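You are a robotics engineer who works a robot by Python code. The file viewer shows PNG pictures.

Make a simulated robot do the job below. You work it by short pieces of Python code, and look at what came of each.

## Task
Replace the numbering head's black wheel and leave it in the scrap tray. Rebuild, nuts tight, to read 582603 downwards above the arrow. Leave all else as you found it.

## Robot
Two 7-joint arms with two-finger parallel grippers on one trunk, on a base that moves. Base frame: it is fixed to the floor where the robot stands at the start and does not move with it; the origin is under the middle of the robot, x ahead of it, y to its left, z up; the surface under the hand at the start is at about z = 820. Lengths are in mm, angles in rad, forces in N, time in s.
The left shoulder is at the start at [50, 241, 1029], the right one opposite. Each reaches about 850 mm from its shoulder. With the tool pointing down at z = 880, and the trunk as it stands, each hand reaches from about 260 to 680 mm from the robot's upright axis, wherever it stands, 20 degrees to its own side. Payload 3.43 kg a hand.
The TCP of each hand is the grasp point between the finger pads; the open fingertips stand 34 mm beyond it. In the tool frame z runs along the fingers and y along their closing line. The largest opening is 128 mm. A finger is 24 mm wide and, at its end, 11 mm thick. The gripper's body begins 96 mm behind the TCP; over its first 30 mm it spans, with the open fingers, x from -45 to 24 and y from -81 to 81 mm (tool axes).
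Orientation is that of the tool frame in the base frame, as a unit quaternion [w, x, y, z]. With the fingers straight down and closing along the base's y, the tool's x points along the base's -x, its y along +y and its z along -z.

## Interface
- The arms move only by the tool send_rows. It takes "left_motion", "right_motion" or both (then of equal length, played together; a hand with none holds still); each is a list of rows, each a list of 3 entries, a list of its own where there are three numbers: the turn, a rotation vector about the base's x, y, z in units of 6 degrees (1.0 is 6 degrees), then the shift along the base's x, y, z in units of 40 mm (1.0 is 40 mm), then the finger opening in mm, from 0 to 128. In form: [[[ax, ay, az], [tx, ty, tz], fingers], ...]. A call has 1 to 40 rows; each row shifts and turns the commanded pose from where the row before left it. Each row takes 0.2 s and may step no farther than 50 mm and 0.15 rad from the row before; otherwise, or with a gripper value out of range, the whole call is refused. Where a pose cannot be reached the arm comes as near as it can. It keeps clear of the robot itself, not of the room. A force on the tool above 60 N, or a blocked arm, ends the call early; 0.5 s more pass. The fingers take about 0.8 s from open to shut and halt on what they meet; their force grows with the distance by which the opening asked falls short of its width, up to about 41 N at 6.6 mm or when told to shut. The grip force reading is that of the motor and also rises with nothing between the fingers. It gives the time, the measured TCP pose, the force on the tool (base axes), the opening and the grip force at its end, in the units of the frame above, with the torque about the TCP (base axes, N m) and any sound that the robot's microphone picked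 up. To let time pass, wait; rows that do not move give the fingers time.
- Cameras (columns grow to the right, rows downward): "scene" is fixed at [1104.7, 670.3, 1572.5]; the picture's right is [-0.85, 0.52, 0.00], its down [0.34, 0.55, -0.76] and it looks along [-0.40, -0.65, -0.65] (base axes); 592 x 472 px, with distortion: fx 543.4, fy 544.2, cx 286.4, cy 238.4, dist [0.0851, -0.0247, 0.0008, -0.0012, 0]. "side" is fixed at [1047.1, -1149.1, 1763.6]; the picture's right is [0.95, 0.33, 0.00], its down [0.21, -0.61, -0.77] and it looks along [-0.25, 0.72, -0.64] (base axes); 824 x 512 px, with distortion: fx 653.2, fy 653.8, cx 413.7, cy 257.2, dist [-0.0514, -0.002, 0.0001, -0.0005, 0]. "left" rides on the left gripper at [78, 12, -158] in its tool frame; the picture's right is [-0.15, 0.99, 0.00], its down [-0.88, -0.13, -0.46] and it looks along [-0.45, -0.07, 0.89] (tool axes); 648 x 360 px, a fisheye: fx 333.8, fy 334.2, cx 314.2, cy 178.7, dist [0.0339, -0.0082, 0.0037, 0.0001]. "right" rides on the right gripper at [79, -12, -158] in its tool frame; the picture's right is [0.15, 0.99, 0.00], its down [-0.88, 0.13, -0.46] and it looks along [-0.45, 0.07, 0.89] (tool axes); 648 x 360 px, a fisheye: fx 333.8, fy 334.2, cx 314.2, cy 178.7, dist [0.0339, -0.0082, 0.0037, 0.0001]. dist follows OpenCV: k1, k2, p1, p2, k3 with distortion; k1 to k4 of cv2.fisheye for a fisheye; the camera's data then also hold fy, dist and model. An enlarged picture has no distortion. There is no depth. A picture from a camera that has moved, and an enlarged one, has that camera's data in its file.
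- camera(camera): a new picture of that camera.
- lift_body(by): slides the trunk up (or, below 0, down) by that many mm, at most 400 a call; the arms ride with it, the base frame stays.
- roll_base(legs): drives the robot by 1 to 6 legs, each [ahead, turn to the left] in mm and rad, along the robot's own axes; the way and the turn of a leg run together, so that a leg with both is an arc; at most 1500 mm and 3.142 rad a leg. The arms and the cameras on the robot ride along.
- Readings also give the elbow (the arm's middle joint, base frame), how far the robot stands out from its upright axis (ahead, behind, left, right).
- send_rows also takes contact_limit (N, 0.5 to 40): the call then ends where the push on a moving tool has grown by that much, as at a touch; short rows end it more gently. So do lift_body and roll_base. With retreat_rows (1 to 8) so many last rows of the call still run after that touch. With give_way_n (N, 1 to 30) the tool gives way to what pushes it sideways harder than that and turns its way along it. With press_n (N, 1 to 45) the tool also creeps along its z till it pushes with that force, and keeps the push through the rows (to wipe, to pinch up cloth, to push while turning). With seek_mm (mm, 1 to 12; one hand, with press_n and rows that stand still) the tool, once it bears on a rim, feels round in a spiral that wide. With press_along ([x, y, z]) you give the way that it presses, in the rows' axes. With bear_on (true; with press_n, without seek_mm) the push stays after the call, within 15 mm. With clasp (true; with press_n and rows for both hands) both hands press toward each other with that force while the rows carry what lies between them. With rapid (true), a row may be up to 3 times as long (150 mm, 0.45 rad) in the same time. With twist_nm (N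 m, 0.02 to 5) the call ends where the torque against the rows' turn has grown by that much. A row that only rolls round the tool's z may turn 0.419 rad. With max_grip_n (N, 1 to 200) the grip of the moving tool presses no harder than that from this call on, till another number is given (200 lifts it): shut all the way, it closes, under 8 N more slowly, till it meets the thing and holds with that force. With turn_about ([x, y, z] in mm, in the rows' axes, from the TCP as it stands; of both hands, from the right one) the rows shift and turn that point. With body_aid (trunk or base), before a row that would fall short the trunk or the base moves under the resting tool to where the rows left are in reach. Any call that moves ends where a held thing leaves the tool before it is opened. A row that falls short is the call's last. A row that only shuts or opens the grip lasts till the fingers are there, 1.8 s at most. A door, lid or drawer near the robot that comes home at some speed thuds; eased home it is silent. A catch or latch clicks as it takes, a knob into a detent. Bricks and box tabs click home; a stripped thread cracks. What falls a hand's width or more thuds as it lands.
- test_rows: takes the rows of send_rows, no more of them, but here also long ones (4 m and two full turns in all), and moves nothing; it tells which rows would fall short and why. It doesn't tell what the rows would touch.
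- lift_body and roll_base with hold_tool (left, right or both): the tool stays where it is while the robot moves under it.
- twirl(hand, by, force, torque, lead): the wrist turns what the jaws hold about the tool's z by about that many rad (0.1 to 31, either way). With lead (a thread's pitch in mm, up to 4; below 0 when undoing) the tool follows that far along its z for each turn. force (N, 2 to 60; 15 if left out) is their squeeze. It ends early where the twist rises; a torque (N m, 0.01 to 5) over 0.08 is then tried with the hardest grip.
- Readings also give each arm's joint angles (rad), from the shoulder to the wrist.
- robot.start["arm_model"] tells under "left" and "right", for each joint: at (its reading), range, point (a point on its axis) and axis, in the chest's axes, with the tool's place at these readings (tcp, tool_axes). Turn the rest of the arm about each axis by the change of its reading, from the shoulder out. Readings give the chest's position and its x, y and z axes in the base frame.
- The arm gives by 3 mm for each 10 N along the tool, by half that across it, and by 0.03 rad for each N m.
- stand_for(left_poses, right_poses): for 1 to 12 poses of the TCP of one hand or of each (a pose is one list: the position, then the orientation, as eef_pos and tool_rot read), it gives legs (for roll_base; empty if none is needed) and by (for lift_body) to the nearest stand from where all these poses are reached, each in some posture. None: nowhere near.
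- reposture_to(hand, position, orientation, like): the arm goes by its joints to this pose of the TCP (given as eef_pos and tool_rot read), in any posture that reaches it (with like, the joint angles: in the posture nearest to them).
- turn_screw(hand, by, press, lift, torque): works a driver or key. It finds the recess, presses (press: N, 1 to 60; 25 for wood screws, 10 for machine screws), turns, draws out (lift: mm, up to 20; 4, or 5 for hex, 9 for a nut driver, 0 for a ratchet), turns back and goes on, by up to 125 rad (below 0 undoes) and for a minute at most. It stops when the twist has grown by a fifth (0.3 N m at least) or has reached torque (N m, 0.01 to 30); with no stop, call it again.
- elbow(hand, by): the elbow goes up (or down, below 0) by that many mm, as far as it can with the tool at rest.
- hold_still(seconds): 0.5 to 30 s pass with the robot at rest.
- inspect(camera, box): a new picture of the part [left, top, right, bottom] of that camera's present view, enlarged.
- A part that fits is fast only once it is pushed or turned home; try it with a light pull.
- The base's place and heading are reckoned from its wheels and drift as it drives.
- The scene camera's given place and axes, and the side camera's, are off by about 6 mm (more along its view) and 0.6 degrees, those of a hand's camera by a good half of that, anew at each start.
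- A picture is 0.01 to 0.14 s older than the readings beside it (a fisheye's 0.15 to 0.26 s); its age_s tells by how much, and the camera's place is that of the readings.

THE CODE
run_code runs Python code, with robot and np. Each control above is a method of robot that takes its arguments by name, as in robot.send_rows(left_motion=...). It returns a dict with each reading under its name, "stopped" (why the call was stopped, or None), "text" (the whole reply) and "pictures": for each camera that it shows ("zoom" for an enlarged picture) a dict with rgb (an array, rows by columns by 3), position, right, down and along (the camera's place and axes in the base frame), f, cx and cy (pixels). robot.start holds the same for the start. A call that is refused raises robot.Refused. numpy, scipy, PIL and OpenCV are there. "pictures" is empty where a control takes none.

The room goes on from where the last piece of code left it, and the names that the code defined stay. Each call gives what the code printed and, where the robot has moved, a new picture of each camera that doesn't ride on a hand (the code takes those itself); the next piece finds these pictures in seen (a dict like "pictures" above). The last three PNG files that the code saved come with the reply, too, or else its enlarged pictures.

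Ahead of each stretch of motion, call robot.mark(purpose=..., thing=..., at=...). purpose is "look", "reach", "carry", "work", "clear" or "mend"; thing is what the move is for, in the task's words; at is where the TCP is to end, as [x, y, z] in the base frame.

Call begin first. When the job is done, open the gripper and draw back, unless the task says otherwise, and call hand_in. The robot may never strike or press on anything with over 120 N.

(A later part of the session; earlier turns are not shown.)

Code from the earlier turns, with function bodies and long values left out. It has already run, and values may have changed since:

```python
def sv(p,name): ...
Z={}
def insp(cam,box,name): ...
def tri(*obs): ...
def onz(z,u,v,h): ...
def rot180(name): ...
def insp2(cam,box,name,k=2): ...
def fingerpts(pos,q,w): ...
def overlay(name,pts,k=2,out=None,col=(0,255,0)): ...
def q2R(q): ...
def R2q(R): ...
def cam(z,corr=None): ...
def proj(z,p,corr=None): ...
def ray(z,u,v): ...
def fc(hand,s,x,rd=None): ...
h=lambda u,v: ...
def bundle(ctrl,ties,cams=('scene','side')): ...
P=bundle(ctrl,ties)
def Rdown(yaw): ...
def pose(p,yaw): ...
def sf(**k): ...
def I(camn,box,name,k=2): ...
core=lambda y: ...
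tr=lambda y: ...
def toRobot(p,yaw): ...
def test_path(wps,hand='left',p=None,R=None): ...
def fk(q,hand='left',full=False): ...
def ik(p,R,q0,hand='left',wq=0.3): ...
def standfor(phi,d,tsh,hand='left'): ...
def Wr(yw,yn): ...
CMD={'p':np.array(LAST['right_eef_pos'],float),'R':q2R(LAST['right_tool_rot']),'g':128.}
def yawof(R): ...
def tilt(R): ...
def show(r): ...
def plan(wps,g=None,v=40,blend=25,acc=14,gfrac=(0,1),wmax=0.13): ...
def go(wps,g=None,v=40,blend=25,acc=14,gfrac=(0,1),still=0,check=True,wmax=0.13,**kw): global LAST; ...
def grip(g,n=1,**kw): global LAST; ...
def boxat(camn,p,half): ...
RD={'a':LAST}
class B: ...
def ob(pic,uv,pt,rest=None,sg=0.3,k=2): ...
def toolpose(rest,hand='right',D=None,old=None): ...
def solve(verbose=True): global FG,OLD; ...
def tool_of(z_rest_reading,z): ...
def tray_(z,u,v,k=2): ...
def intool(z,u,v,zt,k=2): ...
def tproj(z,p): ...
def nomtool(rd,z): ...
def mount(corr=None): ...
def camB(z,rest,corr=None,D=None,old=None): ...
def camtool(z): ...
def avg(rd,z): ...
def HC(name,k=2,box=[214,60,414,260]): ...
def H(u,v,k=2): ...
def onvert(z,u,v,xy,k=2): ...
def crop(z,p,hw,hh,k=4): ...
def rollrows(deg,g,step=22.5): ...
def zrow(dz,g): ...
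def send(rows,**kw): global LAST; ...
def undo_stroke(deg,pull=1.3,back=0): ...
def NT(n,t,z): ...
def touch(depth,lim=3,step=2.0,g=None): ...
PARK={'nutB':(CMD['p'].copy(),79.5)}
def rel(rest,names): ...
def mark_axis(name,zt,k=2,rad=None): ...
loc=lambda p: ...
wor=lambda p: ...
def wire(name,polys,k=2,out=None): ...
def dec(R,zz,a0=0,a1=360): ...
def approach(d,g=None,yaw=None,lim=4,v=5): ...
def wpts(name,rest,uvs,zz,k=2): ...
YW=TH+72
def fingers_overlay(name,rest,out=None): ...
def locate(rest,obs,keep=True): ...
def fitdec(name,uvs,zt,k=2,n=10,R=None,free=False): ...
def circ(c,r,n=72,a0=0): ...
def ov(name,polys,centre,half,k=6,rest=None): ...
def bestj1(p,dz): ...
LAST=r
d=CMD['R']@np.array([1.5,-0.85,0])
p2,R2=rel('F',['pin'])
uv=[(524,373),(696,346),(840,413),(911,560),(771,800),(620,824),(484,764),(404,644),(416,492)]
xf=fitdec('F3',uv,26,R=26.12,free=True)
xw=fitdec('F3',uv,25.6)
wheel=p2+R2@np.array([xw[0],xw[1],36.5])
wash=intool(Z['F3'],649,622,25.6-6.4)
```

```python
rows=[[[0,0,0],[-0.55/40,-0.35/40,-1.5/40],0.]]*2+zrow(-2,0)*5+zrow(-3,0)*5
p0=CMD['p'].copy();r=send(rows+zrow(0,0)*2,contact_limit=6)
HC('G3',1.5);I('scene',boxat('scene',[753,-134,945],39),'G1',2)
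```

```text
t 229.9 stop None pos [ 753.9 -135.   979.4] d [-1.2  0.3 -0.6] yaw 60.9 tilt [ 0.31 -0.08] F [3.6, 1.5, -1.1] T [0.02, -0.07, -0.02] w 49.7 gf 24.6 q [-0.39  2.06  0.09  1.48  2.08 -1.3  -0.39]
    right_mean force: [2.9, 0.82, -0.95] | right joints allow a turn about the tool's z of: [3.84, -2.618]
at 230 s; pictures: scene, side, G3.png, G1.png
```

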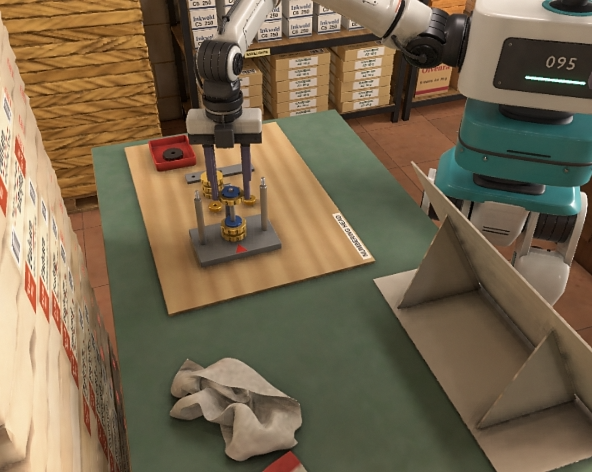

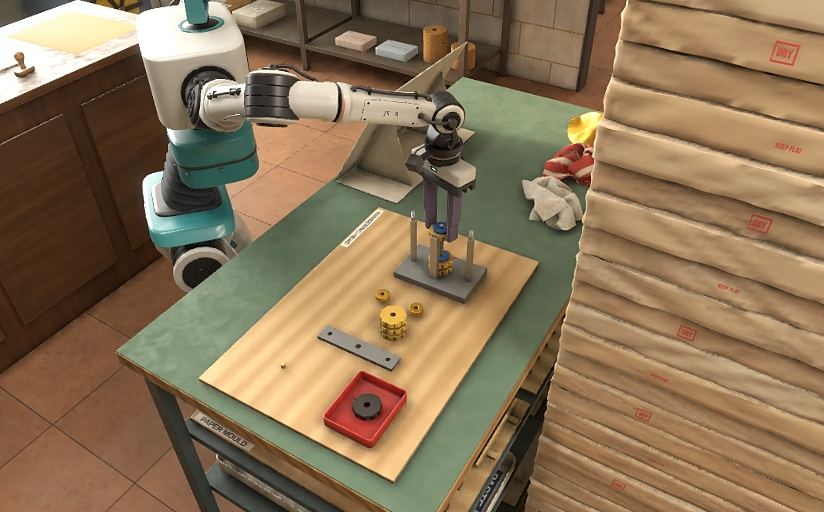

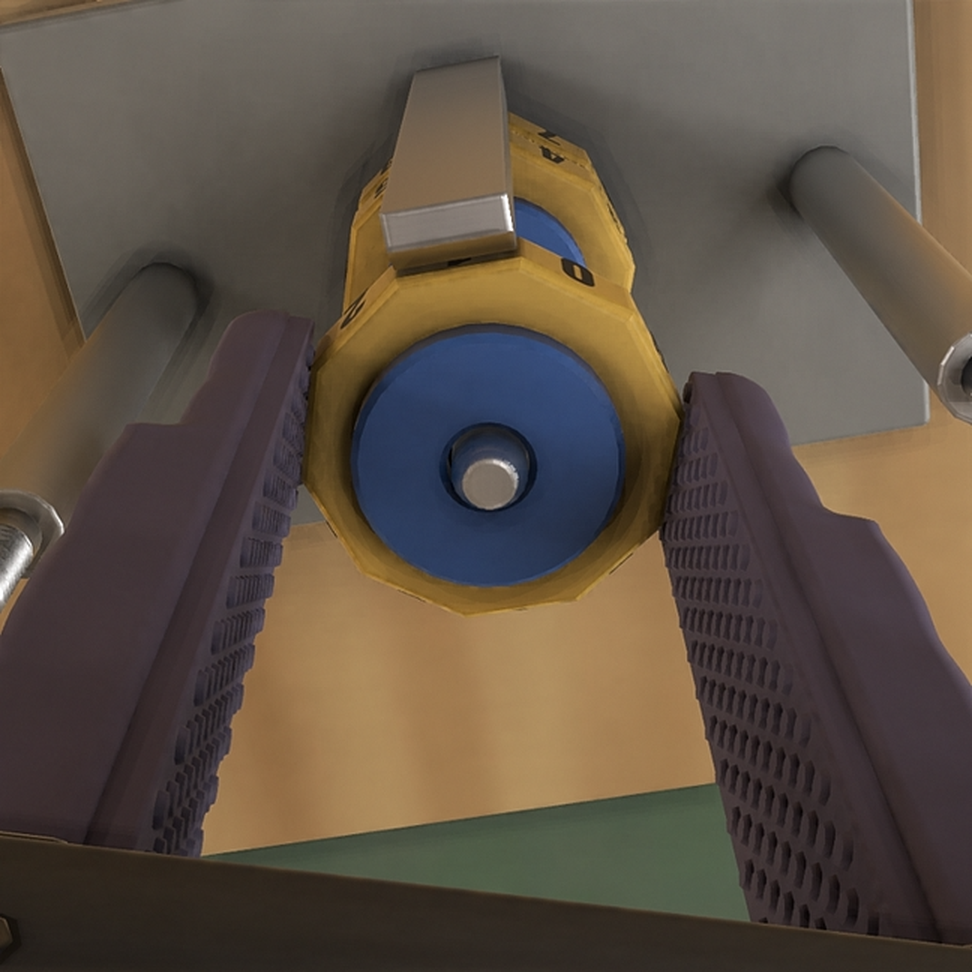

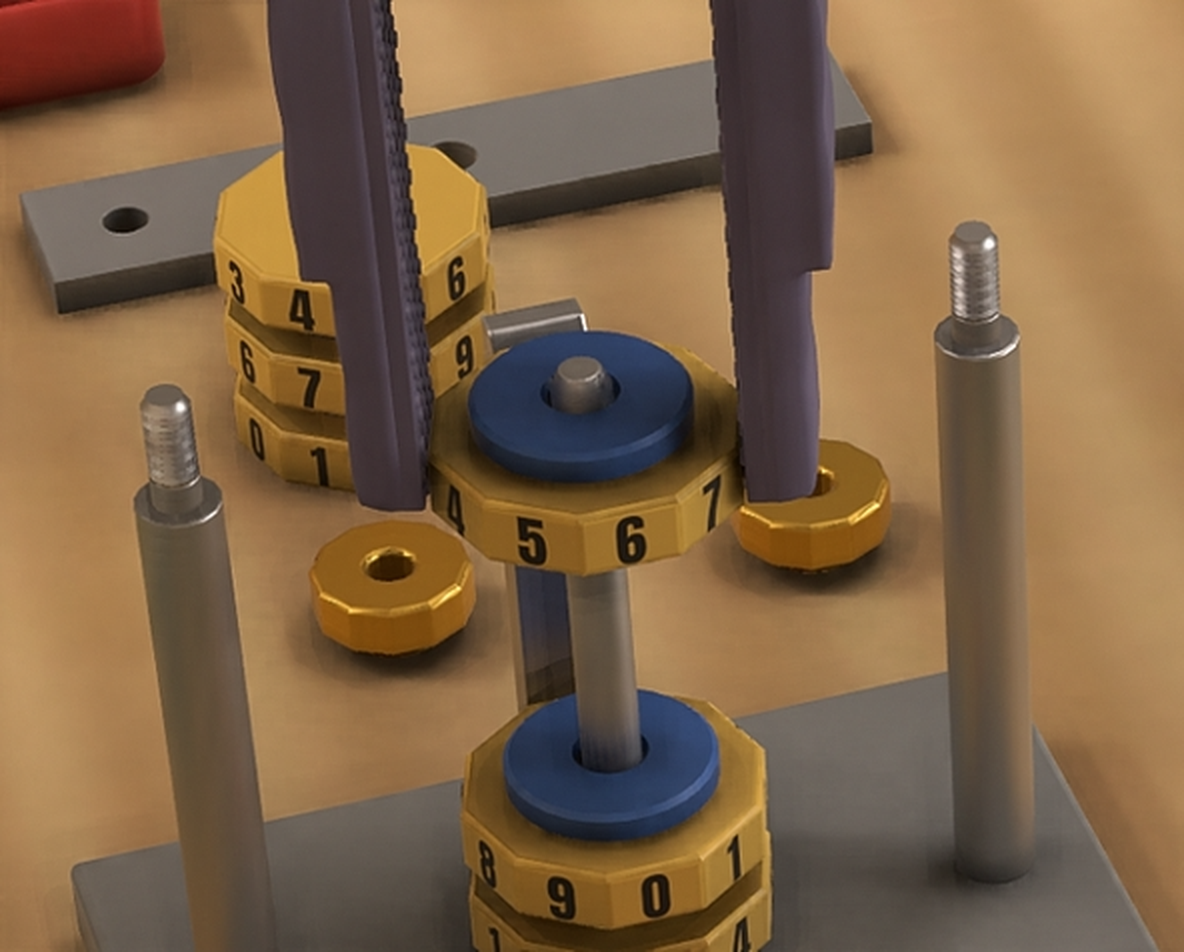

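```python
rows=[[[0,0,0],[0.7/40,0.2/40,-4/40],0.]]+zrow(-5,0)*9+zrow(-2,0)*6
p0=CMD['p'].copy();r=send(rows,contact_limit=6)
if r['stopped']: CMD['p']=np.array([p0[0]+.7,p0[1]+.2,r['right_eef_pos'][2]-.5])
HC('H3',1.5);I('scene',boxat('scene',[753,-134,900],39),'H1',2)
```

```text
t 232.8 stop stopped in row 12 (right hand): the force on the tool changed by as much as was asked; the commanded pose now lies on the row's line, as far along as the tool got pos [ 753.  -136.1  933.3] d [ -2.1  -0.8 -46.7] yaw 60.8 tilt [ 0.8  -0.46] F [2.9, 1.8, -2.3] T [0.02, -0.09, -0.01] w 49.7 gf 24.3 q [-0.48  2.02  0.09  1.51  2.03 -1.19 -0.36]
    right joints allow a turn about the tool's z of: [3.84, -2.618] | stopped in row 12 (right hand): the force on the tool changed by as much as was asked; the commanded pose now lies on the row's line, as far along as the tool got
at 233 s; pictures: scene, side, H3.png, H1.png
```

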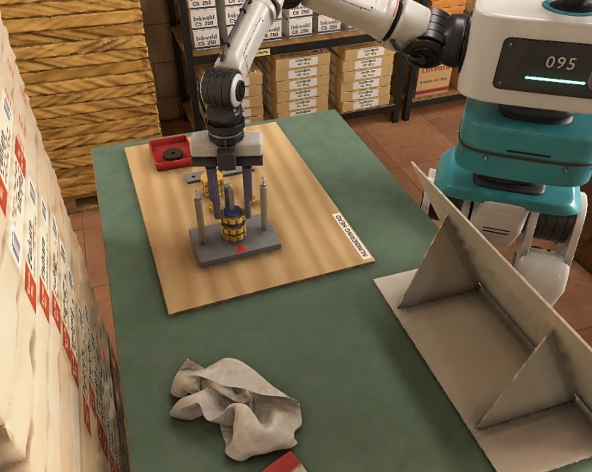

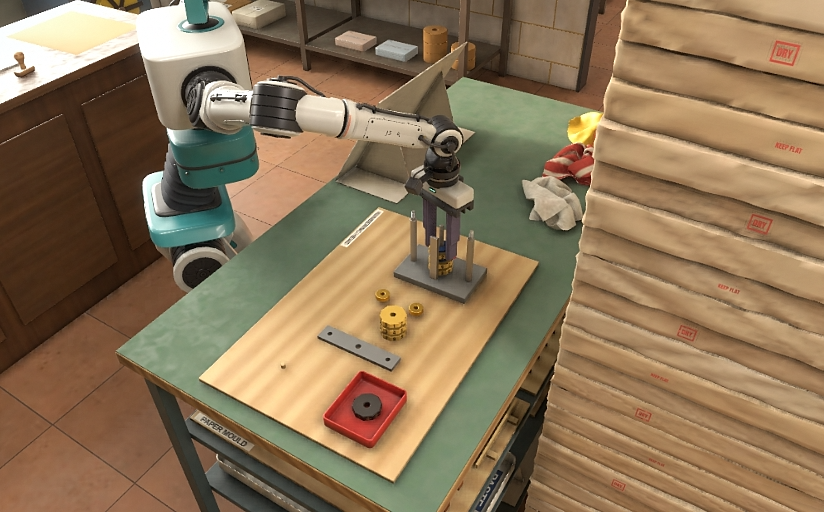

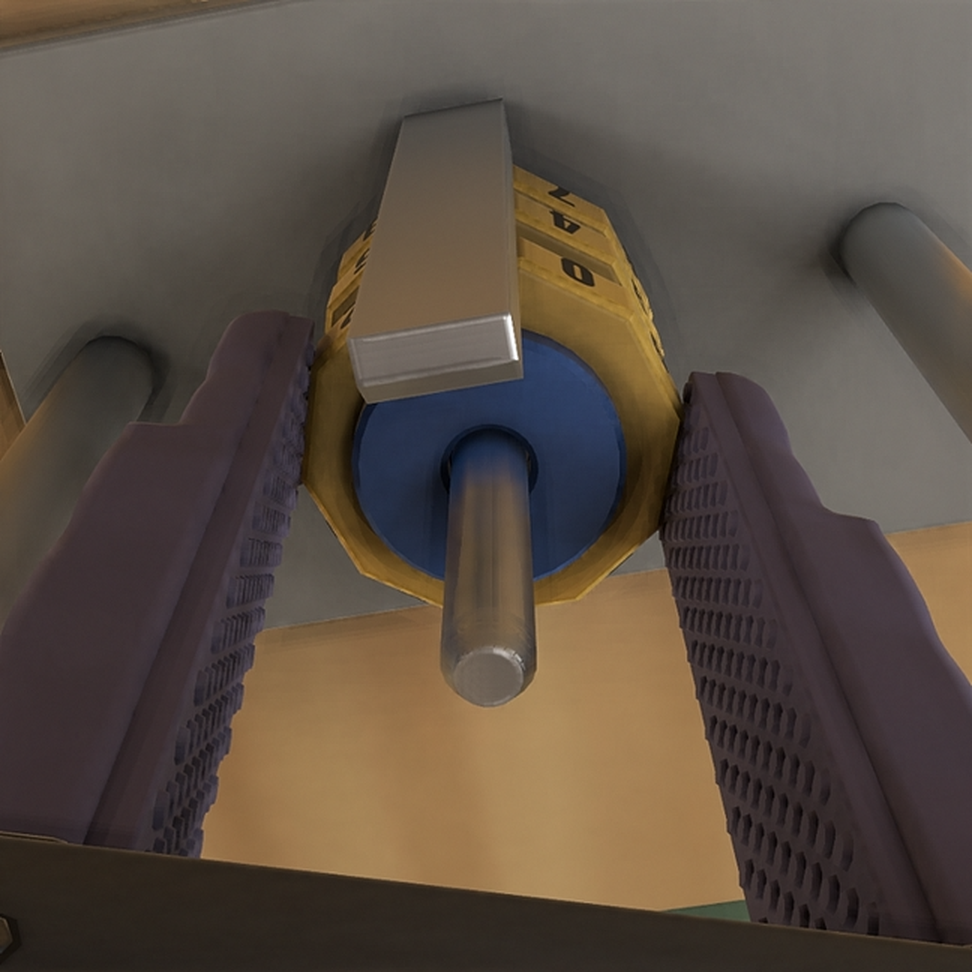

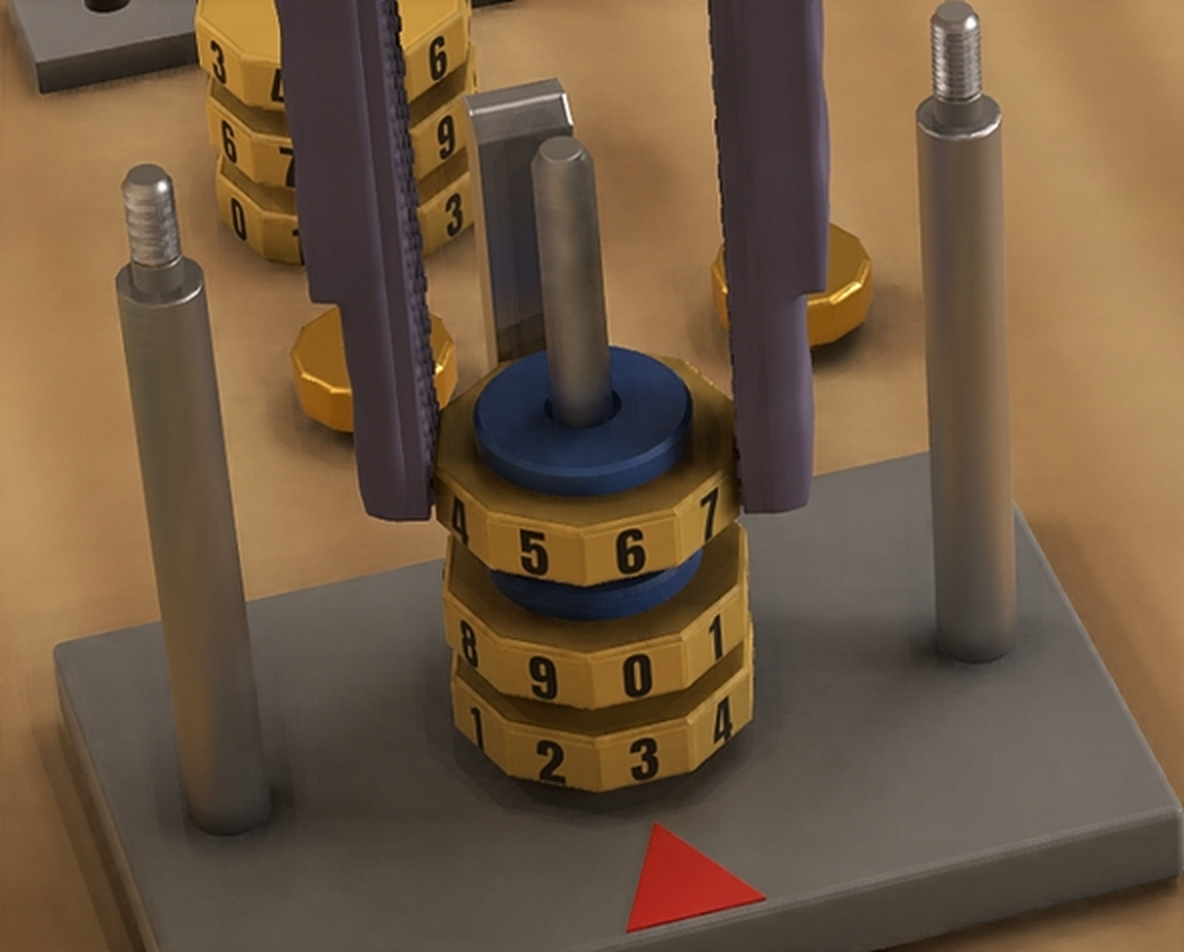

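```python
rows=[[[0,0,0],[1.1/40,0.7/40,-1.5/40],0.]]+zrow(-1.5,0)*8
p0=CMD['p'].copy();r=send(rows,contact_limit=7)
if r['stopped']: CMD['p']=np.array([p0[0]+1.1,p0[1]+.7,r['right_eef_pos'][2]-.5])
I('scene',boxat('scene',[753,-134,900],39),'H1',2)
```

```text
t 235.2 stop stopped in row 9 (right hand): the force on the tool changed by as much as was asked; the commanded pose now lies on the row's line, as far along as the tool got pos [ 753.5 -134.9  926. ] d [-2.3  0.2 -6.8] yaw 60.8 tilt [0.2  0.12] F [-0.7, 0.1, 0.4] T [-0.03, -0.01, 0.02] w 49.7 gf 24.4 q [-0.53  2.03  0.12  1.49  2.04 -1.18 -0.37]
    right joints allow a turn about the tool's z of: [3.84, -2.618] | stopped in row 9 (right hand): the force on the tool changed by as much as was asked; the commanded pose now lies on the row's line, as far along as the tool got
at 235 s; pictures: scene, side, H1.png
```

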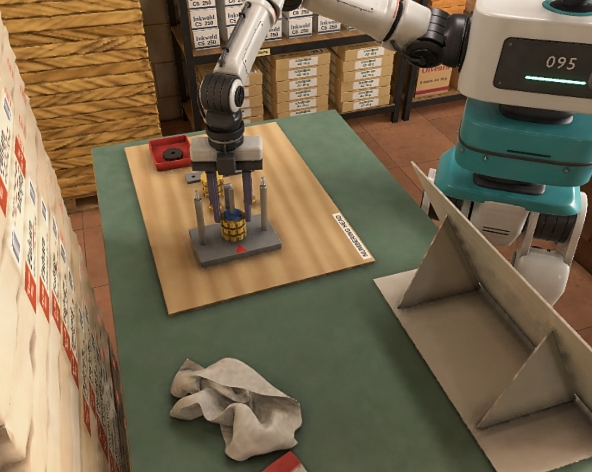

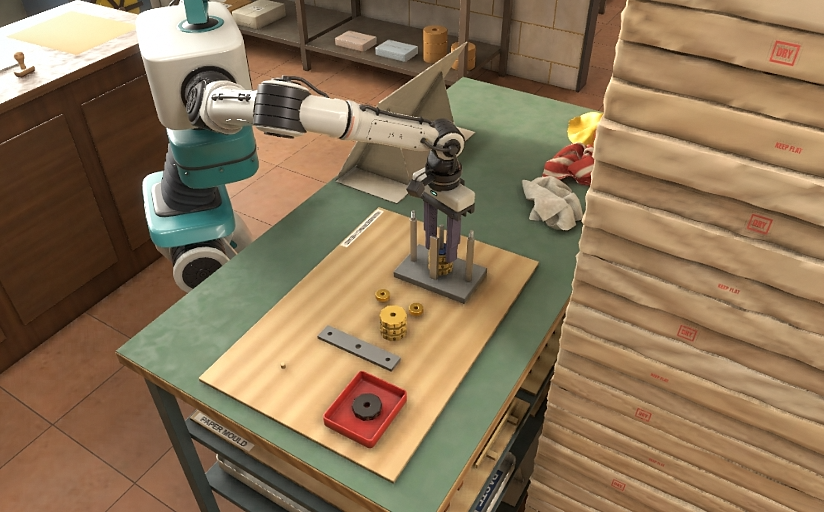

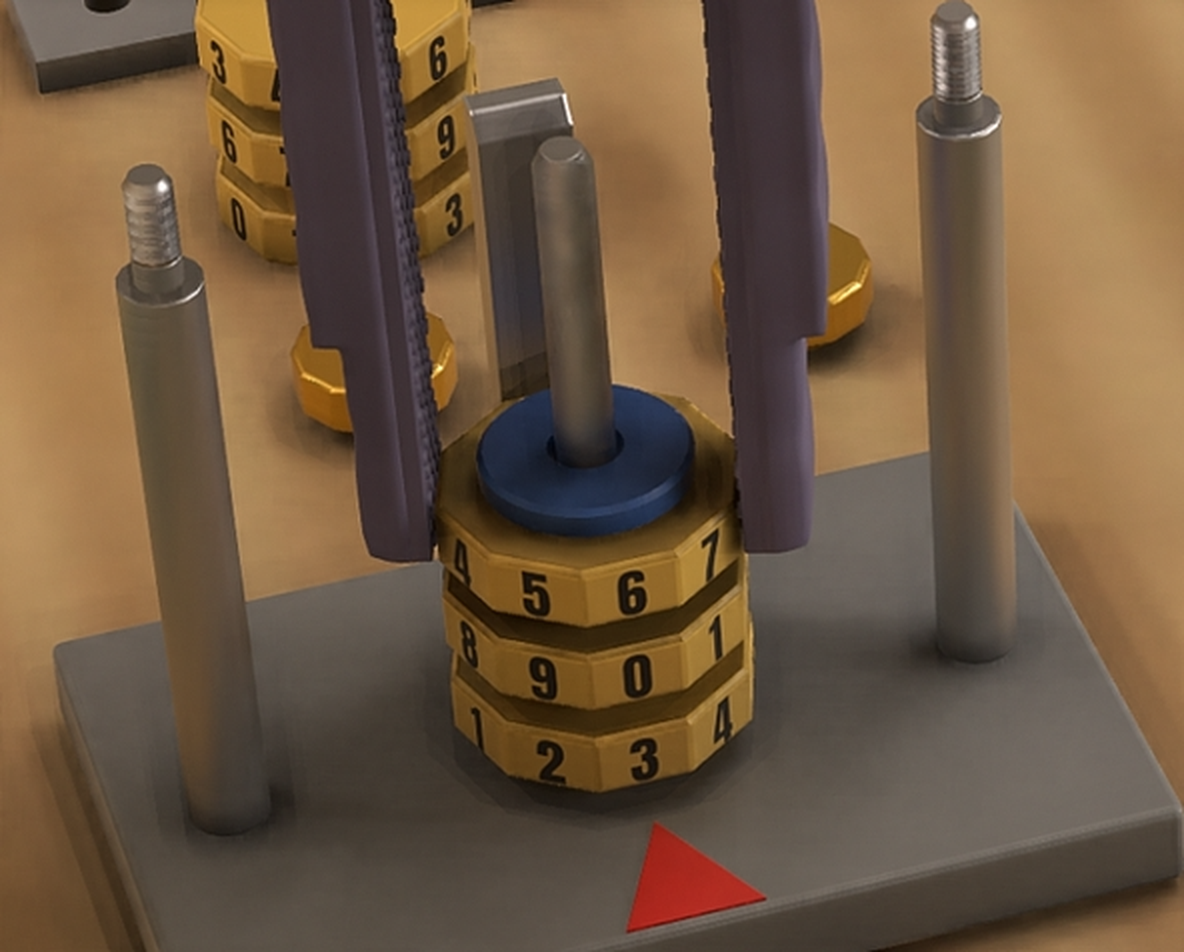

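```python
P['stack'],e=tri((Z['y1'],*H(1129,123)),(Z['y2'],*H(80,270)));print(P['stack'],e,PARK['stack'])
robot.mark(purpose="clear",thing="new wheel",at=[753,-134,1020])
r=send(zrow(0,61),max_grip_n=200)
robot.mark(purpose="reach",thing="three wheels",at=[float(P['stack'][0]),float(P['stack'][1]),865.5])
tx,ty=P['stack'][0]+2.6,P['stack'][1]-0.2
r=go([(CMD['p']+[0,0,105],None),(NT(440,-100,1025),None),([tx,ty,960],None),([tx,ty,867],None)],blend=[22,50,30],v=36,acc=9,still=3)
RD['J']=avg(LAST,HC('J3',box=[194,80,434,320]))
I('scene',boxat('scene',P['stack']-[0,0,15],39),'J1',2);I('side',boxat('side',P['stack']-[0,0,15],42),'J2',2)
```

```text
[ 715.63 -320.62  877.09] [0.17, 0.17] (array([ 716.85, -321.79,  864.1 ]), np.float64(60.97925422771101))
t 235.9 stop None pos [ 753.6 -134.9  926.1] d [-3.3 -0.5  0.6] yaw 60.8 tilt [0.2  0.12] F [0.2, 0.4, 0.0] T [0.02, 0.01, 0.05] w 60.8 gf 0.1 q [-0.53  2.03  0.12  1.49  2.04 -1.18 -0.37]
    right_mean force: [-0.05, -0.14, -0.21] | right joints allow a turn about the tool's z of: [3.84, -2.618]
t 239.6 stop None pos [ 713.8 -322.8  867.2] d [-4.43 -1.98  0.2 ] yaw 60.8 tilt [0.2  0.12] F [0.2, 0.2, 0.2] T [0.02, 0.01, 0.02] w 60.8 gf 0.2 q [ 0.48  1.89 -1.02  1.51  1.93 -1.1  -0.72]
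    right_mean force: [0.12, -0.18, 0.04] | right joints allow a turn about the tool's z of: [4.189, -2.269]
at 240 s; pictures: scene, side, J3.png, J1.png, J2.png
```

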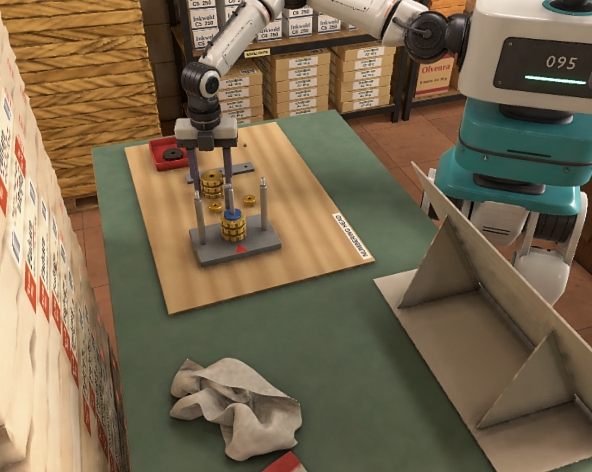

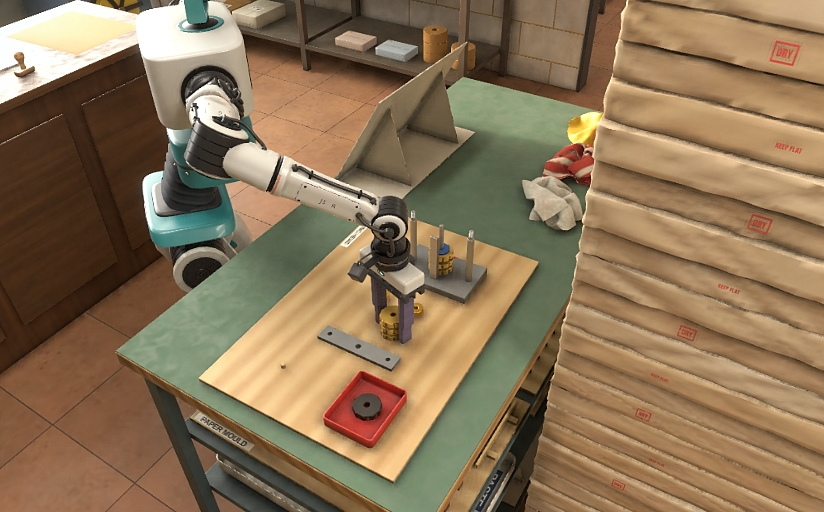

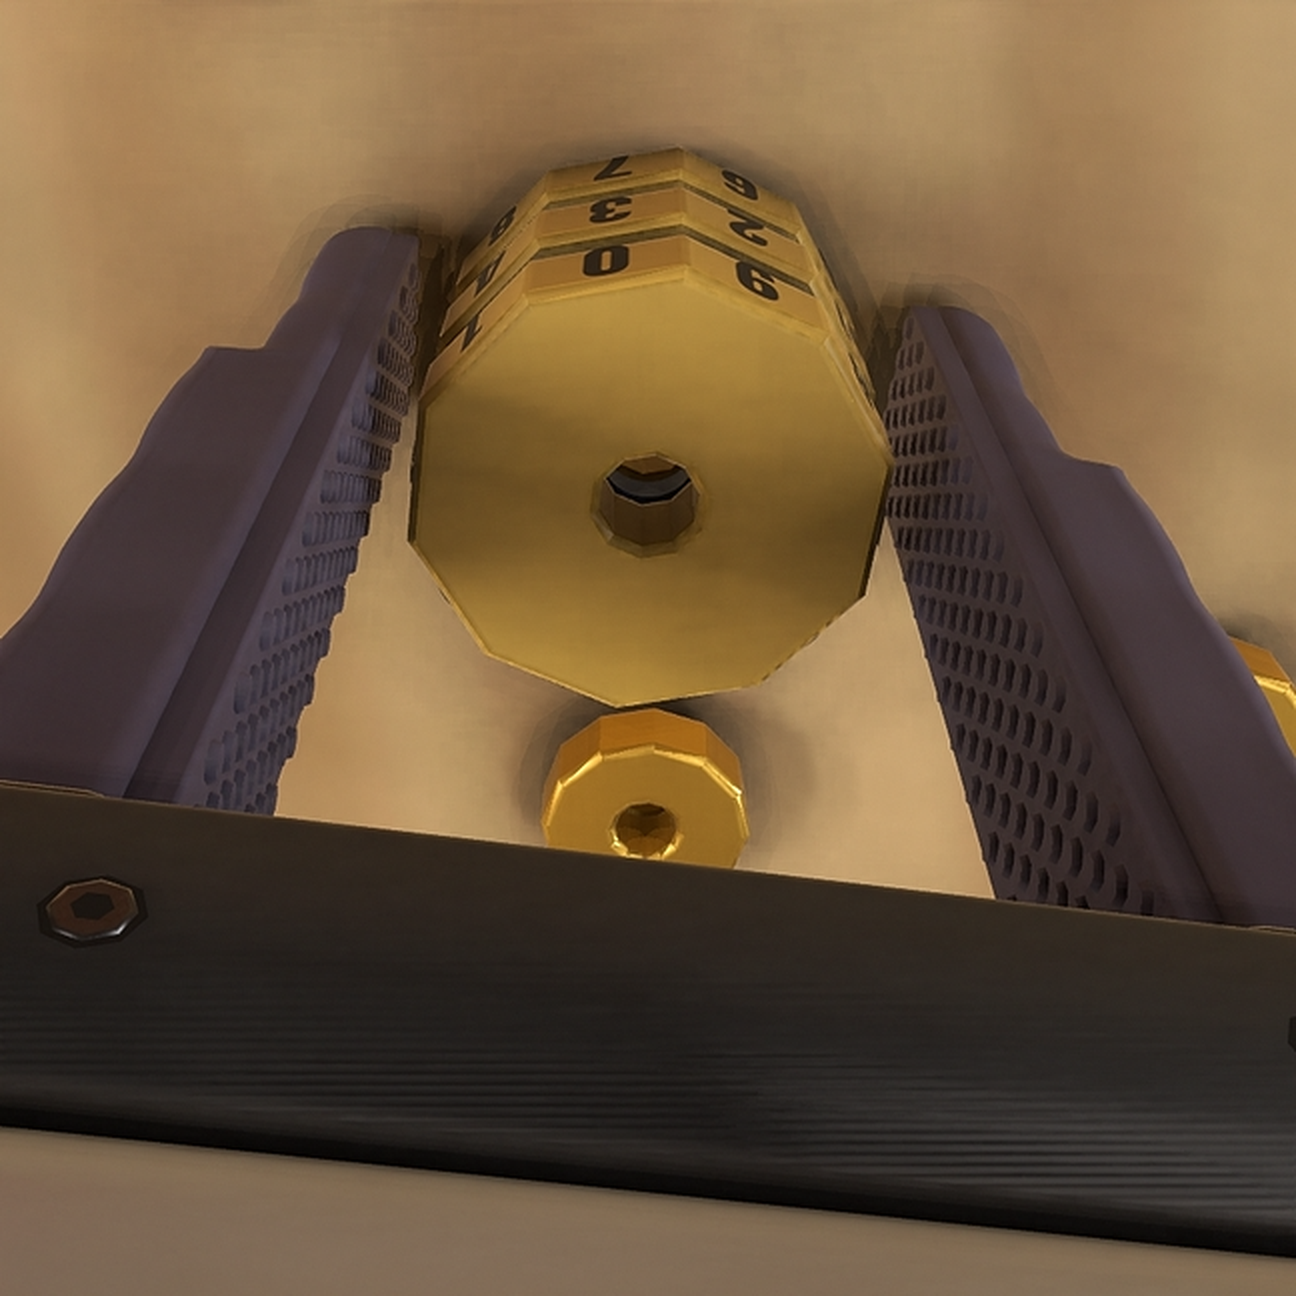

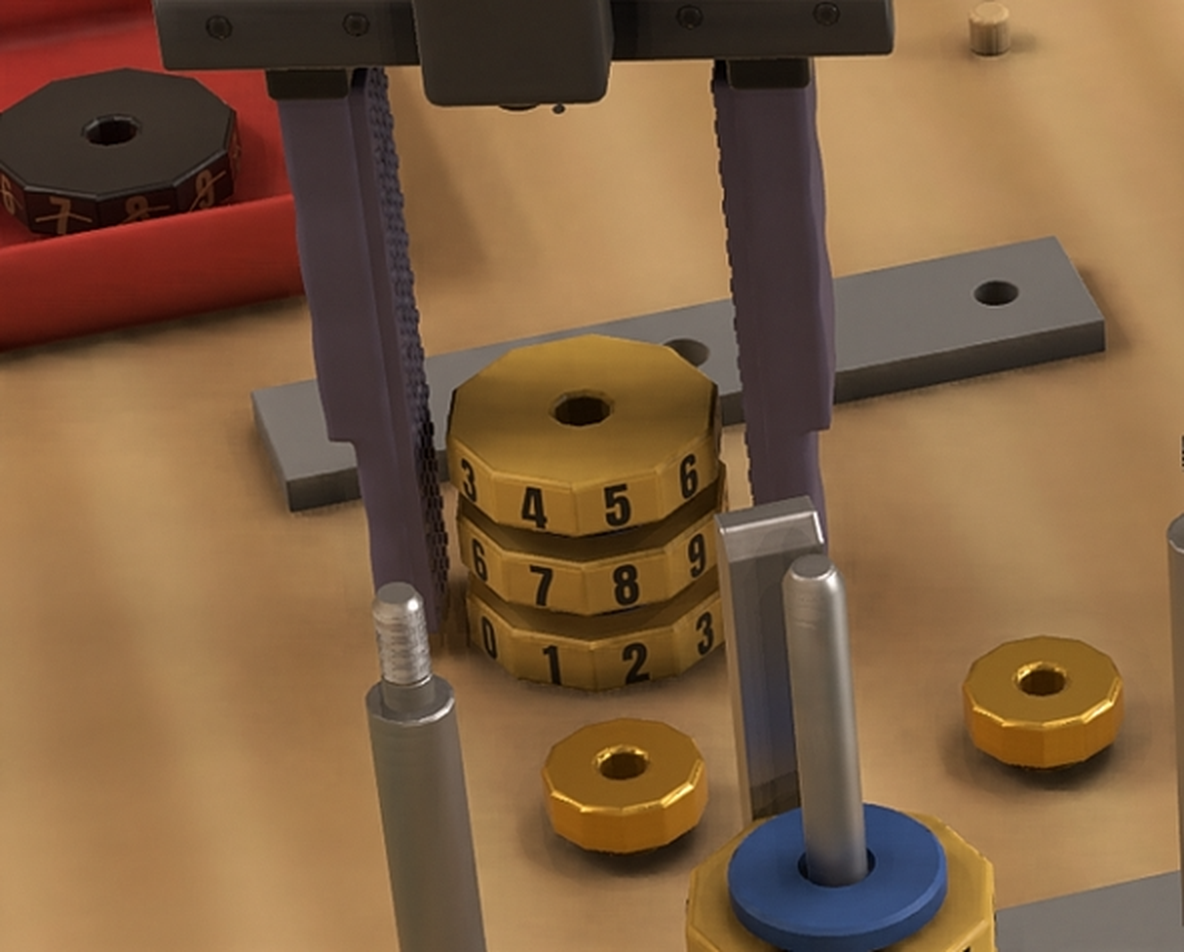

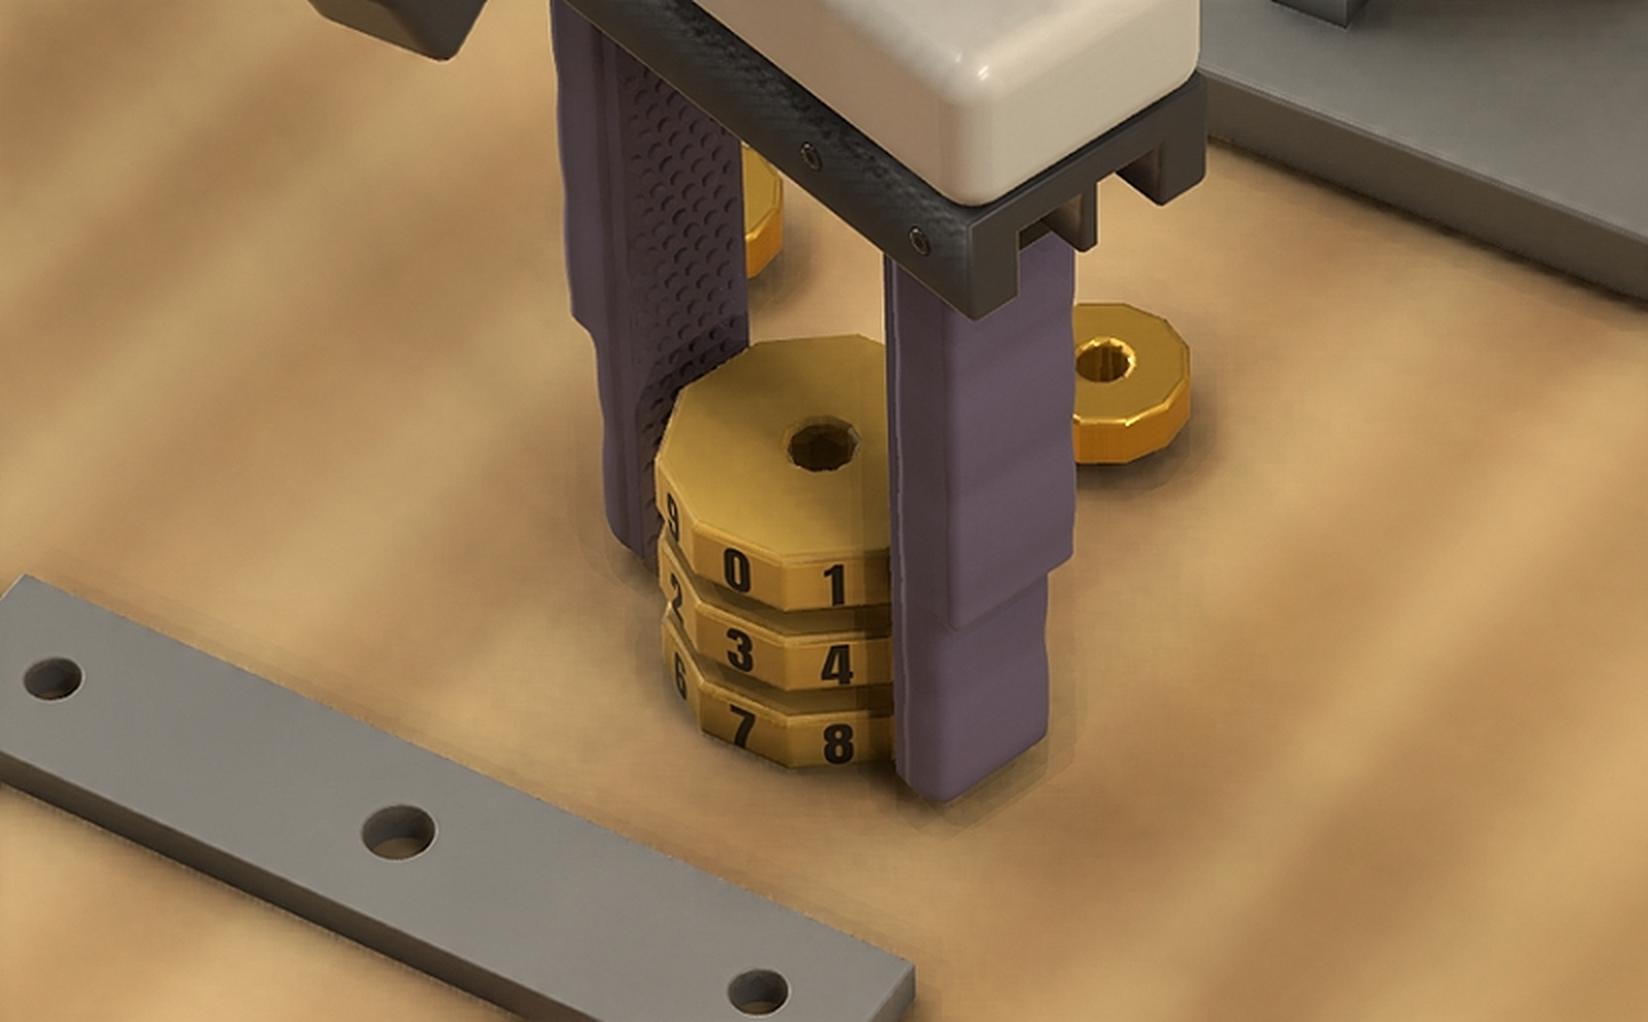

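```python
uv=[(524,294),(687,268),(829,332),(891,468),(865,596),(761,686),(619,708),(486,654),(409,540),(419,404)]
xf=fitdec('J3',uv,-9,R=26.12,free=True)
print('fixed cam tool z',RD['J']['right_eef_pos'], 'implied tool z',876.5+xf[4])
locate('J',[('J2',(641,559),(1,1)),('J2',(897,773),(-1,1))],keep=False);p2,R2=rel('J',['stack'])
zt=p2[2]-876.5;xw=fitdec('J3',uv,(zt+xf[4])/2)
d=CMD['R']@np.array([xw[0]*0.6,xw[1],0]);d[2]=-min(1.5,max(0,(p2[2]+876.5+xf[4])/2-865.8));print(d)
assert np.linalg.norm(d)<3.5
r=send([[[0,0,0],[float(a) for a in d/40],54.]]+zrow(0,54)+zrow(0,0)*3)
robot.mark(purpose="carry",thing="three wheels",at=[753.1,-134.1,943])
r=go([(CMD['p']+[0,0,60],None),(NT(440,-90,1022),None),([756.3,-134.8,1026],None),([756.3,-134.8,1009],None)],blend=[30,50,14],v=28,acc=7,still=3)
RD['K']=avg(LAST,HC('K3',box=[194,40,434,280]))
I('scene',boxat('scene',[753,-134,975],39),'K1',2);I('side',boxat('side',[753,-134,975],42),'K2',2)
```

```text
centre [-0.68 -0.67] vertex angle -0.3838672112845529 R 26.0 z -7.599626571387928 rms 0.1856836794137567
fixed cam tool z [np.float64(714.5555940848252), np.float64(-321.35254848999085), np.float64(867.5353164353239)] implied tool z 868.900373428612
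res mm [ 0.25  0.08 -0.25  0.01]
true tool [ 714.3  -320.62  868.43] yaw 60.8 [0.3  0.12] cmd [ 718.23 -320.82  867.  ]
stack [ 715.63 -320.62  877.09] in tool [-0.68 -1.12 -8.66] minus tool [ 1.33 -0.    8.66]
centre [-0.56 -0.69] vertex angle -0.3838672088126387 R 26.077614174655753 z -7.834070122521999 rms 0.18539243141204914
[ 0.77 -0.04 -1.5 ]
t 241.0 stop None pos [ 715.7 -320.4  864.9] d [-3.3   0.46 -0.6 ] yaw 60.8 tilt [0.26 0.02] F [2.0, -1.2, 0.7] T [0.0, 0.03, 0.0] w 50.0 gf 41.0 q [ 0.48  1.89 -1.02  1.51  1.93 -1.1  -0.72]
    right_mean force: [1.05, -0.75, 0.16] | right joints allow a turn about the tool's z of: [4.189, -2.269]
t 244.7 stop None pos [ 753.7 -135.  1009.8] d [-2.6 -0.2  0.8] yaw 60.8 tilt [0.2  0.12] F [0.2, -0.1, -5.8] T [0.0, -0.02, 0.02] w 50.0 gf 40.5 q [-0.37  2.03  0.2   1.45  2.03 -1.42 -0.37]
    right_mean force: [-0.01, -0.14, -5.98] | right joints allow a turn about the tool's z of: [3.665, -2.618]
at 245 s; pictures: scene, side, K3.png, K1.png, K2.png
```

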